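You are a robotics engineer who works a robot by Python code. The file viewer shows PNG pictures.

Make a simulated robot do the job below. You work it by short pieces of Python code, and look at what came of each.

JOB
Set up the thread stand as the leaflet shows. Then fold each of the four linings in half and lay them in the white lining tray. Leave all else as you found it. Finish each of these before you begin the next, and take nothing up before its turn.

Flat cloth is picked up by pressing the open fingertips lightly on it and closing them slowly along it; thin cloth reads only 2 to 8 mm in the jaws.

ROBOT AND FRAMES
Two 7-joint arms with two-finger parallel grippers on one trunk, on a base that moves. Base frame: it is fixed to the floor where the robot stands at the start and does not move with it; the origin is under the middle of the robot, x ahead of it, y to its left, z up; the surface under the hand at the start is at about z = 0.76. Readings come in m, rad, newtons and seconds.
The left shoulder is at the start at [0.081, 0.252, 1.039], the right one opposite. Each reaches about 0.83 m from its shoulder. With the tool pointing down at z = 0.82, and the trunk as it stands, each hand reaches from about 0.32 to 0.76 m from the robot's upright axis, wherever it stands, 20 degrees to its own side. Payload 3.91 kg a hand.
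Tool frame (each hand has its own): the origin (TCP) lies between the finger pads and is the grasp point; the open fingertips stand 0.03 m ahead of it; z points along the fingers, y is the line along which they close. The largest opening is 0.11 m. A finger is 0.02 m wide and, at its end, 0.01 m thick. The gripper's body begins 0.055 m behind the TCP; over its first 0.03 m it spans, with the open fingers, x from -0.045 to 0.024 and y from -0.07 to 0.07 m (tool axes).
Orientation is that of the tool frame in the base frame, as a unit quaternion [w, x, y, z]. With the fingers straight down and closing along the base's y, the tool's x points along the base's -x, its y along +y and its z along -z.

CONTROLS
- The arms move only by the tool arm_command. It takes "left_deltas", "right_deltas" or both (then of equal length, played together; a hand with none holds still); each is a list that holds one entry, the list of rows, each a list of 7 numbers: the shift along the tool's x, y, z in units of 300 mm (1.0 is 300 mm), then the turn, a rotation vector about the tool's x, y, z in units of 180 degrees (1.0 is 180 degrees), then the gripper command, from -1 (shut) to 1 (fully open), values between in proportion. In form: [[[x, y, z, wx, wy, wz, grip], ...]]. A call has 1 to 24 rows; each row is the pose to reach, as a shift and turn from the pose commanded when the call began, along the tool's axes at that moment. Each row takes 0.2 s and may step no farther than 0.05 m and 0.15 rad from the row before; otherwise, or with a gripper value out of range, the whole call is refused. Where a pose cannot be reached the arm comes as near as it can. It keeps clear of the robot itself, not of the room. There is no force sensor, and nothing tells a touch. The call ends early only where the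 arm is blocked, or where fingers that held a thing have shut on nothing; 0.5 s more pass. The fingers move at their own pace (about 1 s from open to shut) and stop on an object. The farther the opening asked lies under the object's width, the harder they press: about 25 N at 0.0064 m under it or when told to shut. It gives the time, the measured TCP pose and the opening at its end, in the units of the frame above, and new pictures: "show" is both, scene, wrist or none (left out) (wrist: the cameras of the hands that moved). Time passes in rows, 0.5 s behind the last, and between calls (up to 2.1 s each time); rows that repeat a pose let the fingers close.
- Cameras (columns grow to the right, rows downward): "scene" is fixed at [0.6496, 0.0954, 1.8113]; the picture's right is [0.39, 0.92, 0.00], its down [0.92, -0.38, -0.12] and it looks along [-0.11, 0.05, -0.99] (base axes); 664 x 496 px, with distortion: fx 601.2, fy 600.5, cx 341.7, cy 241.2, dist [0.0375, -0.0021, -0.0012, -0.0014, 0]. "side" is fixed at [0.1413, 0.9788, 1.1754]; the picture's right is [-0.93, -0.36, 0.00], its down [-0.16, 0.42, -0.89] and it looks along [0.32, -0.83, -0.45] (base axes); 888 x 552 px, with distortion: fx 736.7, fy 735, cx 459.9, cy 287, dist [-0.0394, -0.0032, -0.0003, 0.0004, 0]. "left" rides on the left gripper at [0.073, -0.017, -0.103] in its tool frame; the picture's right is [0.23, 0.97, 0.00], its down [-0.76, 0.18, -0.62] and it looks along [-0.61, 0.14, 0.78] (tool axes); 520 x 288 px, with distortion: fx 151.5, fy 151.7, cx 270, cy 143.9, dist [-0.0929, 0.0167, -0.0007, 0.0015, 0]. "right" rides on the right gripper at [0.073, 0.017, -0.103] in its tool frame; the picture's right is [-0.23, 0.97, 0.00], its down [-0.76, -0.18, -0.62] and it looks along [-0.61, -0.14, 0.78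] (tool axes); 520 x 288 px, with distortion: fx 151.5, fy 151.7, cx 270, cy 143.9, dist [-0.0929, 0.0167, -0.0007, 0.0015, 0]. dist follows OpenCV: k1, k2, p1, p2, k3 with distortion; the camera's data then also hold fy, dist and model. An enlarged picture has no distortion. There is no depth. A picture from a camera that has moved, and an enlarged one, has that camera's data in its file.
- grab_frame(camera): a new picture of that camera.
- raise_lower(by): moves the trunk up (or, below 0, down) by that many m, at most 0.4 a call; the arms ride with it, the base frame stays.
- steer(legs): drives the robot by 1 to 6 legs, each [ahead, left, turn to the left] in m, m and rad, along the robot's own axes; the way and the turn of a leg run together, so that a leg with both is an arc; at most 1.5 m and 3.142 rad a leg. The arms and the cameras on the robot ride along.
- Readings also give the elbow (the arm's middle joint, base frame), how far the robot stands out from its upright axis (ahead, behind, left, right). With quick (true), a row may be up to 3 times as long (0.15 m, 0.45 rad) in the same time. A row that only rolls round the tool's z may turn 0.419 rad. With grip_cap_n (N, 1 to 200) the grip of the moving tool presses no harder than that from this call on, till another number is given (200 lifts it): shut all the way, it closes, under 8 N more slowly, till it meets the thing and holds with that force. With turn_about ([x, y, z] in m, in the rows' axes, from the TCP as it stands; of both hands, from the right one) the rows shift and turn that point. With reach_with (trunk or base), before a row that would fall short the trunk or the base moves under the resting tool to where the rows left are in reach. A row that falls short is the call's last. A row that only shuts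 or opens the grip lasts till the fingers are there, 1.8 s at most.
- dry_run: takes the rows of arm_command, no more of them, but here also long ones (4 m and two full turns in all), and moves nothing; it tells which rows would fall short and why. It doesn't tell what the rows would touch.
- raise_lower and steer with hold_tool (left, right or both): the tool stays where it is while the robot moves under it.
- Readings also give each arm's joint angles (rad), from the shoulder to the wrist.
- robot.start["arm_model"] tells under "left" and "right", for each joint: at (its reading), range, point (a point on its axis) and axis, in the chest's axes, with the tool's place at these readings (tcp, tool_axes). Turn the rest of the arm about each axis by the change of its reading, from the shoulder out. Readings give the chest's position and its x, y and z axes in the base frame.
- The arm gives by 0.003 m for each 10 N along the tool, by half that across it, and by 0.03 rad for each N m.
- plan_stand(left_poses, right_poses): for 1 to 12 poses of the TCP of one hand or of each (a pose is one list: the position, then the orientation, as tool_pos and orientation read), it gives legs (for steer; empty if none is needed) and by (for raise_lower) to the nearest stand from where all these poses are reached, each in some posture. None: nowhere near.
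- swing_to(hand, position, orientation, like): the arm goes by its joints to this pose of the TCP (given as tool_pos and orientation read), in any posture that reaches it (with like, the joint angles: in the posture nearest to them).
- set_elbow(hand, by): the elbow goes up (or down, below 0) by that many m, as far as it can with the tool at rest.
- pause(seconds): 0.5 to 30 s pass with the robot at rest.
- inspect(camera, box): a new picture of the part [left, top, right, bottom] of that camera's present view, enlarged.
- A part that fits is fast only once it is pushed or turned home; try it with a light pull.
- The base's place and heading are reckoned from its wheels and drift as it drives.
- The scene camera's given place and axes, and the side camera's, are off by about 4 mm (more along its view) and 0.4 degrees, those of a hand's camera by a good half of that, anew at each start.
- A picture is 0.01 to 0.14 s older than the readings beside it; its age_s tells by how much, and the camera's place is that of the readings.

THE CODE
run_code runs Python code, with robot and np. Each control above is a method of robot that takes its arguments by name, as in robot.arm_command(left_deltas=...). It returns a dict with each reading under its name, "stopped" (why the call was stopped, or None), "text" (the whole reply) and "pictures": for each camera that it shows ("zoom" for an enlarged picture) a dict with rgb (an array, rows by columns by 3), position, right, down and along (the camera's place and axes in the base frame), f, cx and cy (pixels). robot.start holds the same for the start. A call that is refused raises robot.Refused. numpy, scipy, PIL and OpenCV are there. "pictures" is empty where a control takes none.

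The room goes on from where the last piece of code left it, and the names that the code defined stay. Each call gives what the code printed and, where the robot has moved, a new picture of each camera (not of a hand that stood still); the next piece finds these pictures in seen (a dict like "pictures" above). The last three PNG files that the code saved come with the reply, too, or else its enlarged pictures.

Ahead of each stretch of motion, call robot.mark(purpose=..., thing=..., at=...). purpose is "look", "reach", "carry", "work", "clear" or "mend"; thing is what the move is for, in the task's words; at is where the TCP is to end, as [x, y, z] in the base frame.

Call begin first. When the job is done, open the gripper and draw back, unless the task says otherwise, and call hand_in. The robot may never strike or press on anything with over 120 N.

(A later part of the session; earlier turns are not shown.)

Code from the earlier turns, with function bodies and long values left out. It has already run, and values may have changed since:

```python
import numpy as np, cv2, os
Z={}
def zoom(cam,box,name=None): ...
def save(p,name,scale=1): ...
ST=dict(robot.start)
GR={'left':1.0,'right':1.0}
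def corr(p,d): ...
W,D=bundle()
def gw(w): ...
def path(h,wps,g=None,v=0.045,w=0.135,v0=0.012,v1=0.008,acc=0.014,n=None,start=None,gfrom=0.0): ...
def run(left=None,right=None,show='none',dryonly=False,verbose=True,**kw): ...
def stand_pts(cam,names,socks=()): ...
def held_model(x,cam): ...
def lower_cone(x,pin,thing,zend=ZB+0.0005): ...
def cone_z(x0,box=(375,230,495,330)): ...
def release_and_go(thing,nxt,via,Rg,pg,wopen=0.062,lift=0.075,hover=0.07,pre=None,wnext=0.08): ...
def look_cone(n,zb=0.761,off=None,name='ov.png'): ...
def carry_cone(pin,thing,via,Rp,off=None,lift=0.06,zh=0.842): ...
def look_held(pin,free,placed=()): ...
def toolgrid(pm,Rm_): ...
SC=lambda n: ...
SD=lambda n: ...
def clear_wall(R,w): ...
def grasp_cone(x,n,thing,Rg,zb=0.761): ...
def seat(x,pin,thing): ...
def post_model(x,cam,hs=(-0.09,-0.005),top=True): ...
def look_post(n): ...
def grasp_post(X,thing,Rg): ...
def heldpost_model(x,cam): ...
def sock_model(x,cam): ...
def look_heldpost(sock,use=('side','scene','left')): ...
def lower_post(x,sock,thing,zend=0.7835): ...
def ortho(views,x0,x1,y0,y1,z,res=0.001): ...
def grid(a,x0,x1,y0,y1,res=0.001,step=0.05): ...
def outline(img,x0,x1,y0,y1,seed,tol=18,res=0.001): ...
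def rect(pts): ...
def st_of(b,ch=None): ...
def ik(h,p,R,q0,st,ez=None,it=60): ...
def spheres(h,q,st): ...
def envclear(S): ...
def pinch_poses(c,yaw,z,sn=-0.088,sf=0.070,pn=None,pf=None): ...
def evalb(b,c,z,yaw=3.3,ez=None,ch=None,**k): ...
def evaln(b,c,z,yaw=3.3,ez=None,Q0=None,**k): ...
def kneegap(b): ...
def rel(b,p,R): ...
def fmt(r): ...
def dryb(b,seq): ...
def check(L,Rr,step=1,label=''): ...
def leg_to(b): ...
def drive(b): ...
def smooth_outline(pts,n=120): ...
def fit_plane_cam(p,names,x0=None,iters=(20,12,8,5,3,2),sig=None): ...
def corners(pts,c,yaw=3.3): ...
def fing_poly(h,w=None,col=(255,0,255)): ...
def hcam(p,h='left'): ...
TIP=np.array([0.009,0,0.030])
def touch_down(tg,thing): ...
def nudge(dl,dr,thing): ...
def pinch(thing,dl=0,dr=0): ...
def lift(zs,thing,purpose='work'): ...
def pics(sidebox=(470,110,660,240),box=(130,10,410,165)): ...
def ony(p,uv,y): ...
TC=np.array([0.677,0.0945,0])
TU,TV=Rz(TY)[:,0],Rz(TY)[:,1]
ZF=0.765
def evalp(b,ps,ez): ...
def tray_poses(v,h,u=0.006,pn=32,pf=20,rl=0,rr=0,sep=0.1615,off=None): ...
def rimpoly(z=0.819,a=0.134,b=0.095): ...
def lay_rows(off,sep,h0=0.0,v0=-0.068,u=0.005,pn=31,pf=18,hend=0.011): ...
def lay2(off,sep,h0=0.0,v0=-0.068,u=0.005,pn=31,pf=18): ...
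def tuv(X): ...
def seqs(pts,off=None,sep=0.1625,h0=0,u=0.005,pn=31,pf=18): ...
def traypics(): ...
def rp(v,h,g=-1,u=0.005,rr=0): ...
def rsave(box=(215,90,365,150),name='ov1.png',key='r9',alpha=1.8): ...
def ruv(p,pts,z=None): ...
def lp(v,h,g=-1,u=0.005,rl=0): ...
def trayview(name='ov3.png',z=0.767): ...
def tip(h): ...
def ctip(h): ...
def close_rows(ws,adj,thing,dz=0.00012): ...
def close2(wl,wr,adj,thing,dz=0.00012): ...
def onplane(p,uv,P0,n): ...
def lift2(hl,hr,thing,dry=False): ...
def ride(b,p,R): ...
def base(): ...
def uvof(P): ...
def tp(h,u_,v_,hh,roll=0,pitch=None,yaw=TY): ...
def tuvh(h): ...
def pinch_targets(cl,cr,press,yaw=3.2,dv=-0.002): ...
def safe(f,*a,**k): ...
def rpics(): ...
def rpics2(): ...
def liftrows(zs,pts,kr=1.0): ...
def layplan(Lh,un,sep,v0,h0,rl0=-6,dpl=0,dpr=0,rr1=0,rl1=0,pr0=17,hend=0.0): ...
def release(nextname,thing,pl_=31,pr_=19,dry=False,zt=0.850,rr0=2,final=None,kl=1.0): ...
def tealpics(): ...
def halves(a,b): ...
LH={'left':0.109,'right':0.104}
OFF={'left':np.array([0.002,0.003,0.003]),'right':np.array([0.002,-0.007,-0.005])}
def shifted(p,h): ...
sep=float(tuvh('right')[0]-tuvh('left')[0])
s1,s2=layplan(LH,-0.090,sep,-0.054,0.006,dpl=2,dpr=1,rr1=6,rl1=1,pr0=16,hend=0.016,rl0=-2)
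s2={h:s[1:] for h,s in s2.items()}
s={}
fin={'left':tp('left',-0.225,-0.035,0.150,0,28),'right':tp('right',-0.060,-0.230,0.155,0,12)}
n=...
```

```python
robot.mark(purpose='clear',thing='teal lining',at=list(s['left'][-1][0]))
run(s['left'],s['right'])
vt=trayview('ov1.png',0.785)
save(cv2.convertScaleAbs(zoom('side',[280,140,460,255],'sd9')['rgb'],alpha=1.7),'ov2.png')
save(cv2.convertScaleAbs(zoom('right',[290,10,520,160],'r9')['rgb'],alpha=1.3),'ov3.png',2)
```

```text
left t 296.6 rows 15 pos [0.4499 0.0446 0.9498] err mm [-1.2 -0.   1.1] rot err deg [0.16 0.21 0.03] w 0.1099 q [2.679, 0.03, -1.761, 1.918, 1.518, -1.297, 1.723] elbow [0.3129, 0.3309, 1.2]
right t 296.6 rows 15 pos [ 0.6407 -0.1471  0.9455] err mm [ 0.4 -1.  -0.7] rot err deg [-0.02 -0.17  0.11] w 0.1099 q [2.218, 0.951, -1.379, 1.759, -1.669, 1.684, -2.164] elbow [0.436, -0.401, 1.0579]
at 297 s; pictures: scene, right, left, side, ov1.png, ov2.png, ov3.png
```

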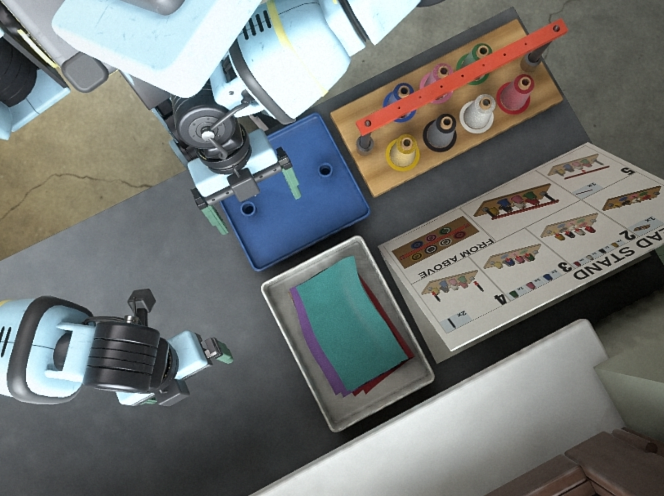

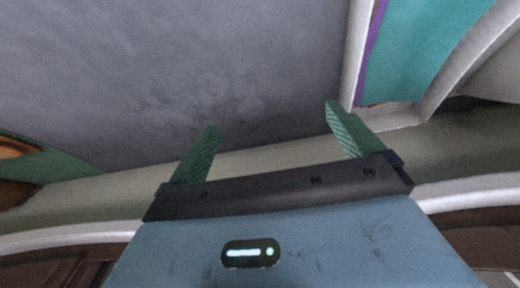

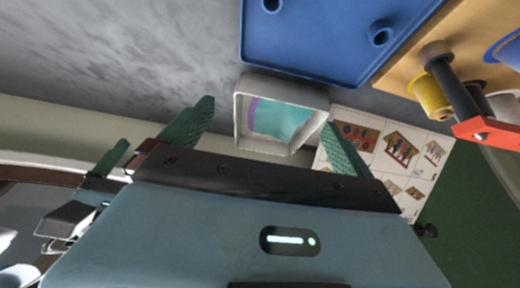

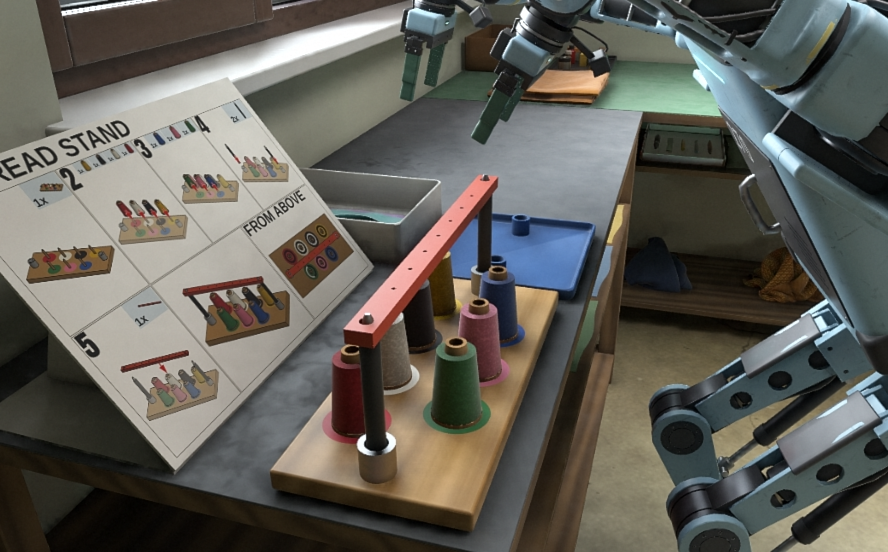

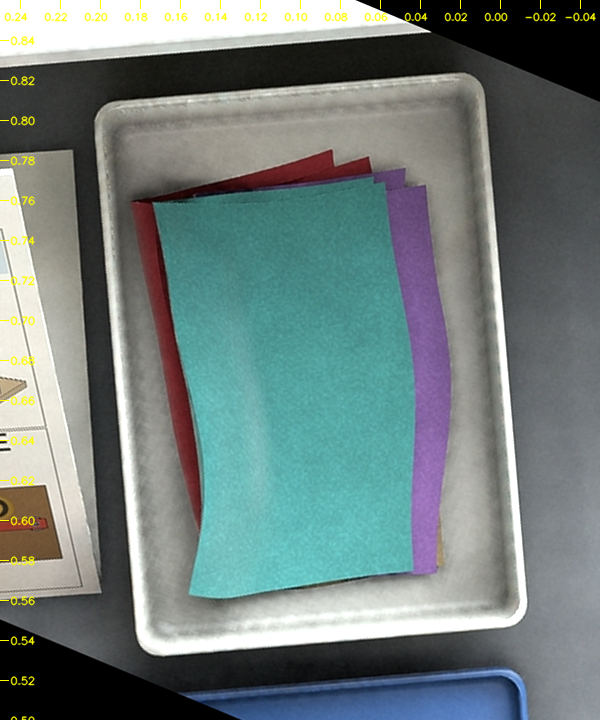

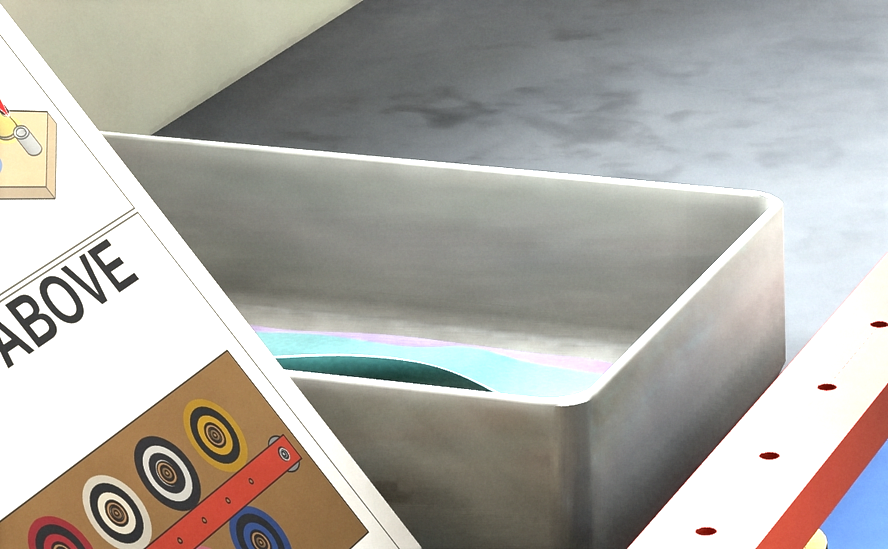

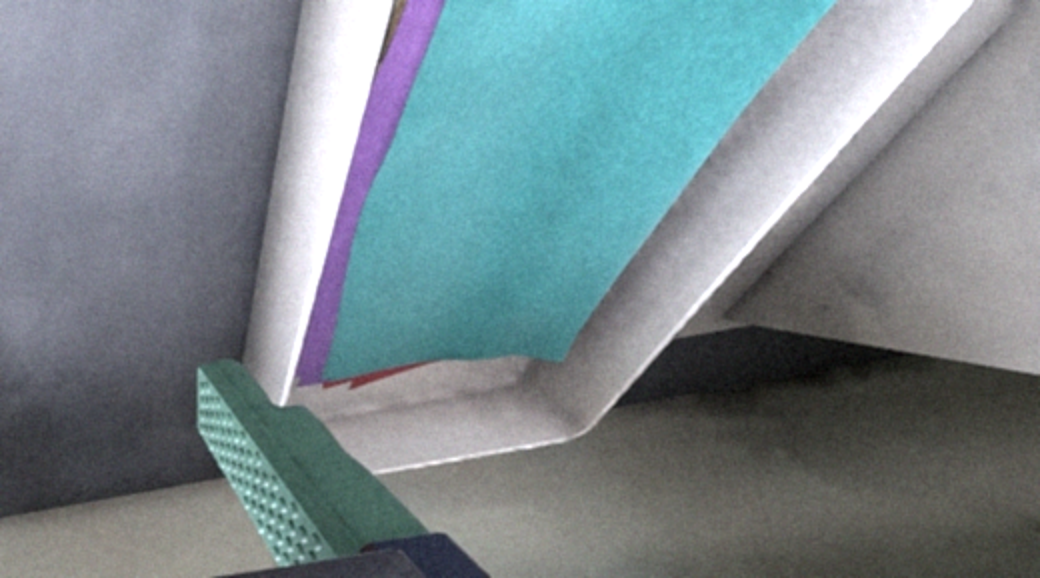

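```python
save(zoom('side',[230,160,600,540],'fs')['rgb'],'ov1.png')
save(cv2.convertScaleAbs(zoom('side',[0,70,400,480],'fl')['rgb'],alpha=1.15),'ov2.png')
a=robot.start['pictures']['scene']['rgb'];b=robot.grab_frame(camera='scene')['pictures']['scene']['rgb']
save(np.hstack([a,b]),'ov3.png')
P=onplane(corr(Z['sd9'],D['side']),np.array([(350,355),(420,360)],float),TC+TV*0.04,TV);print('stack top z',P[:,2])
```

```text
stack top z [0.8044 0.8052]
at 297 s; pictures: ov1.png, ov2.png, ov3.png
```

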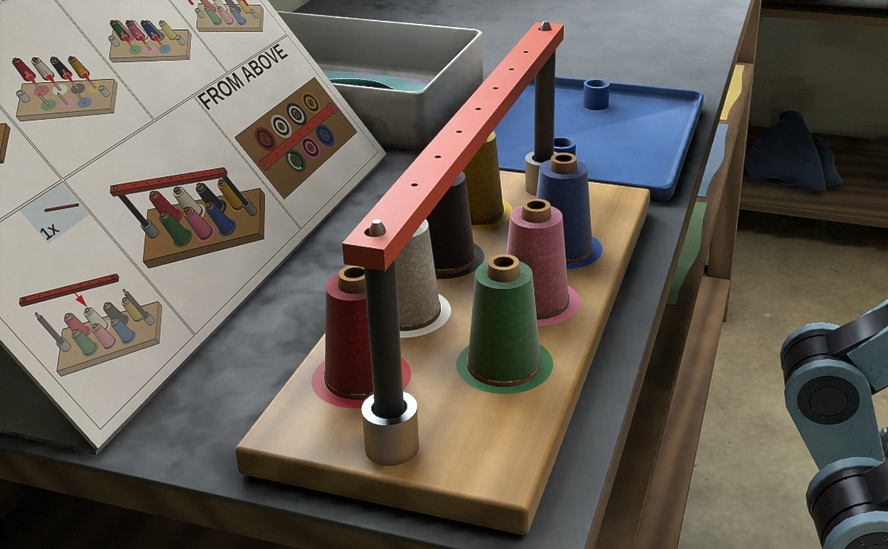

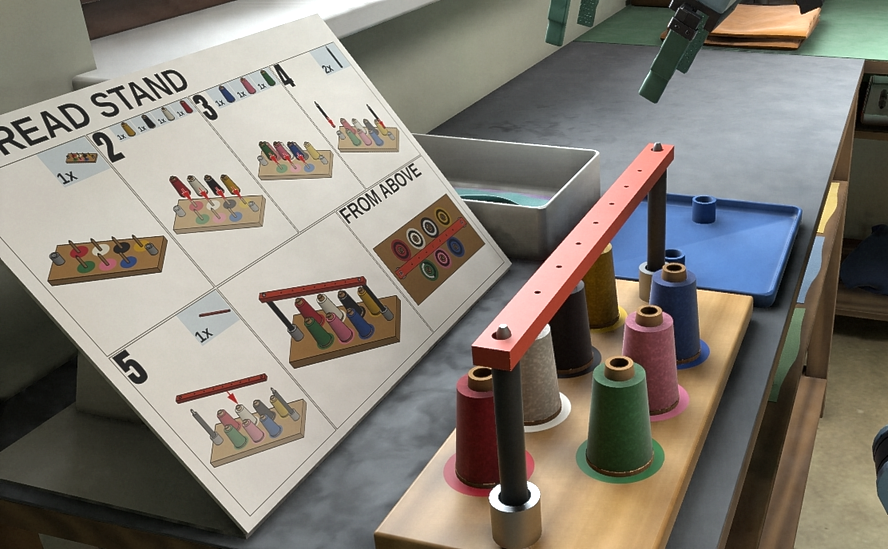

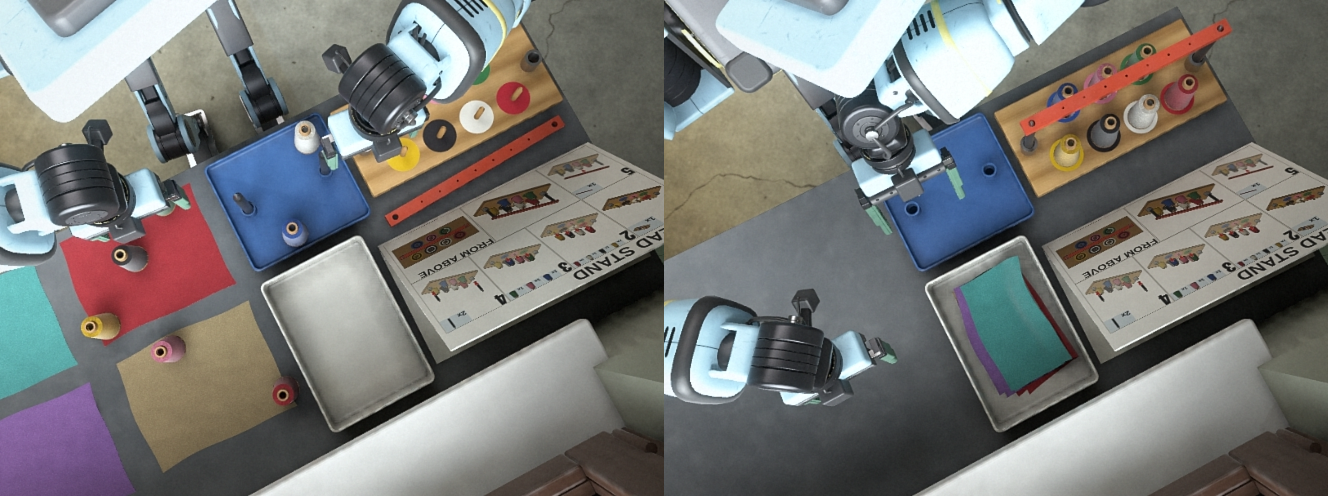

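Request:
hand_in()

```text
Handed in.
```

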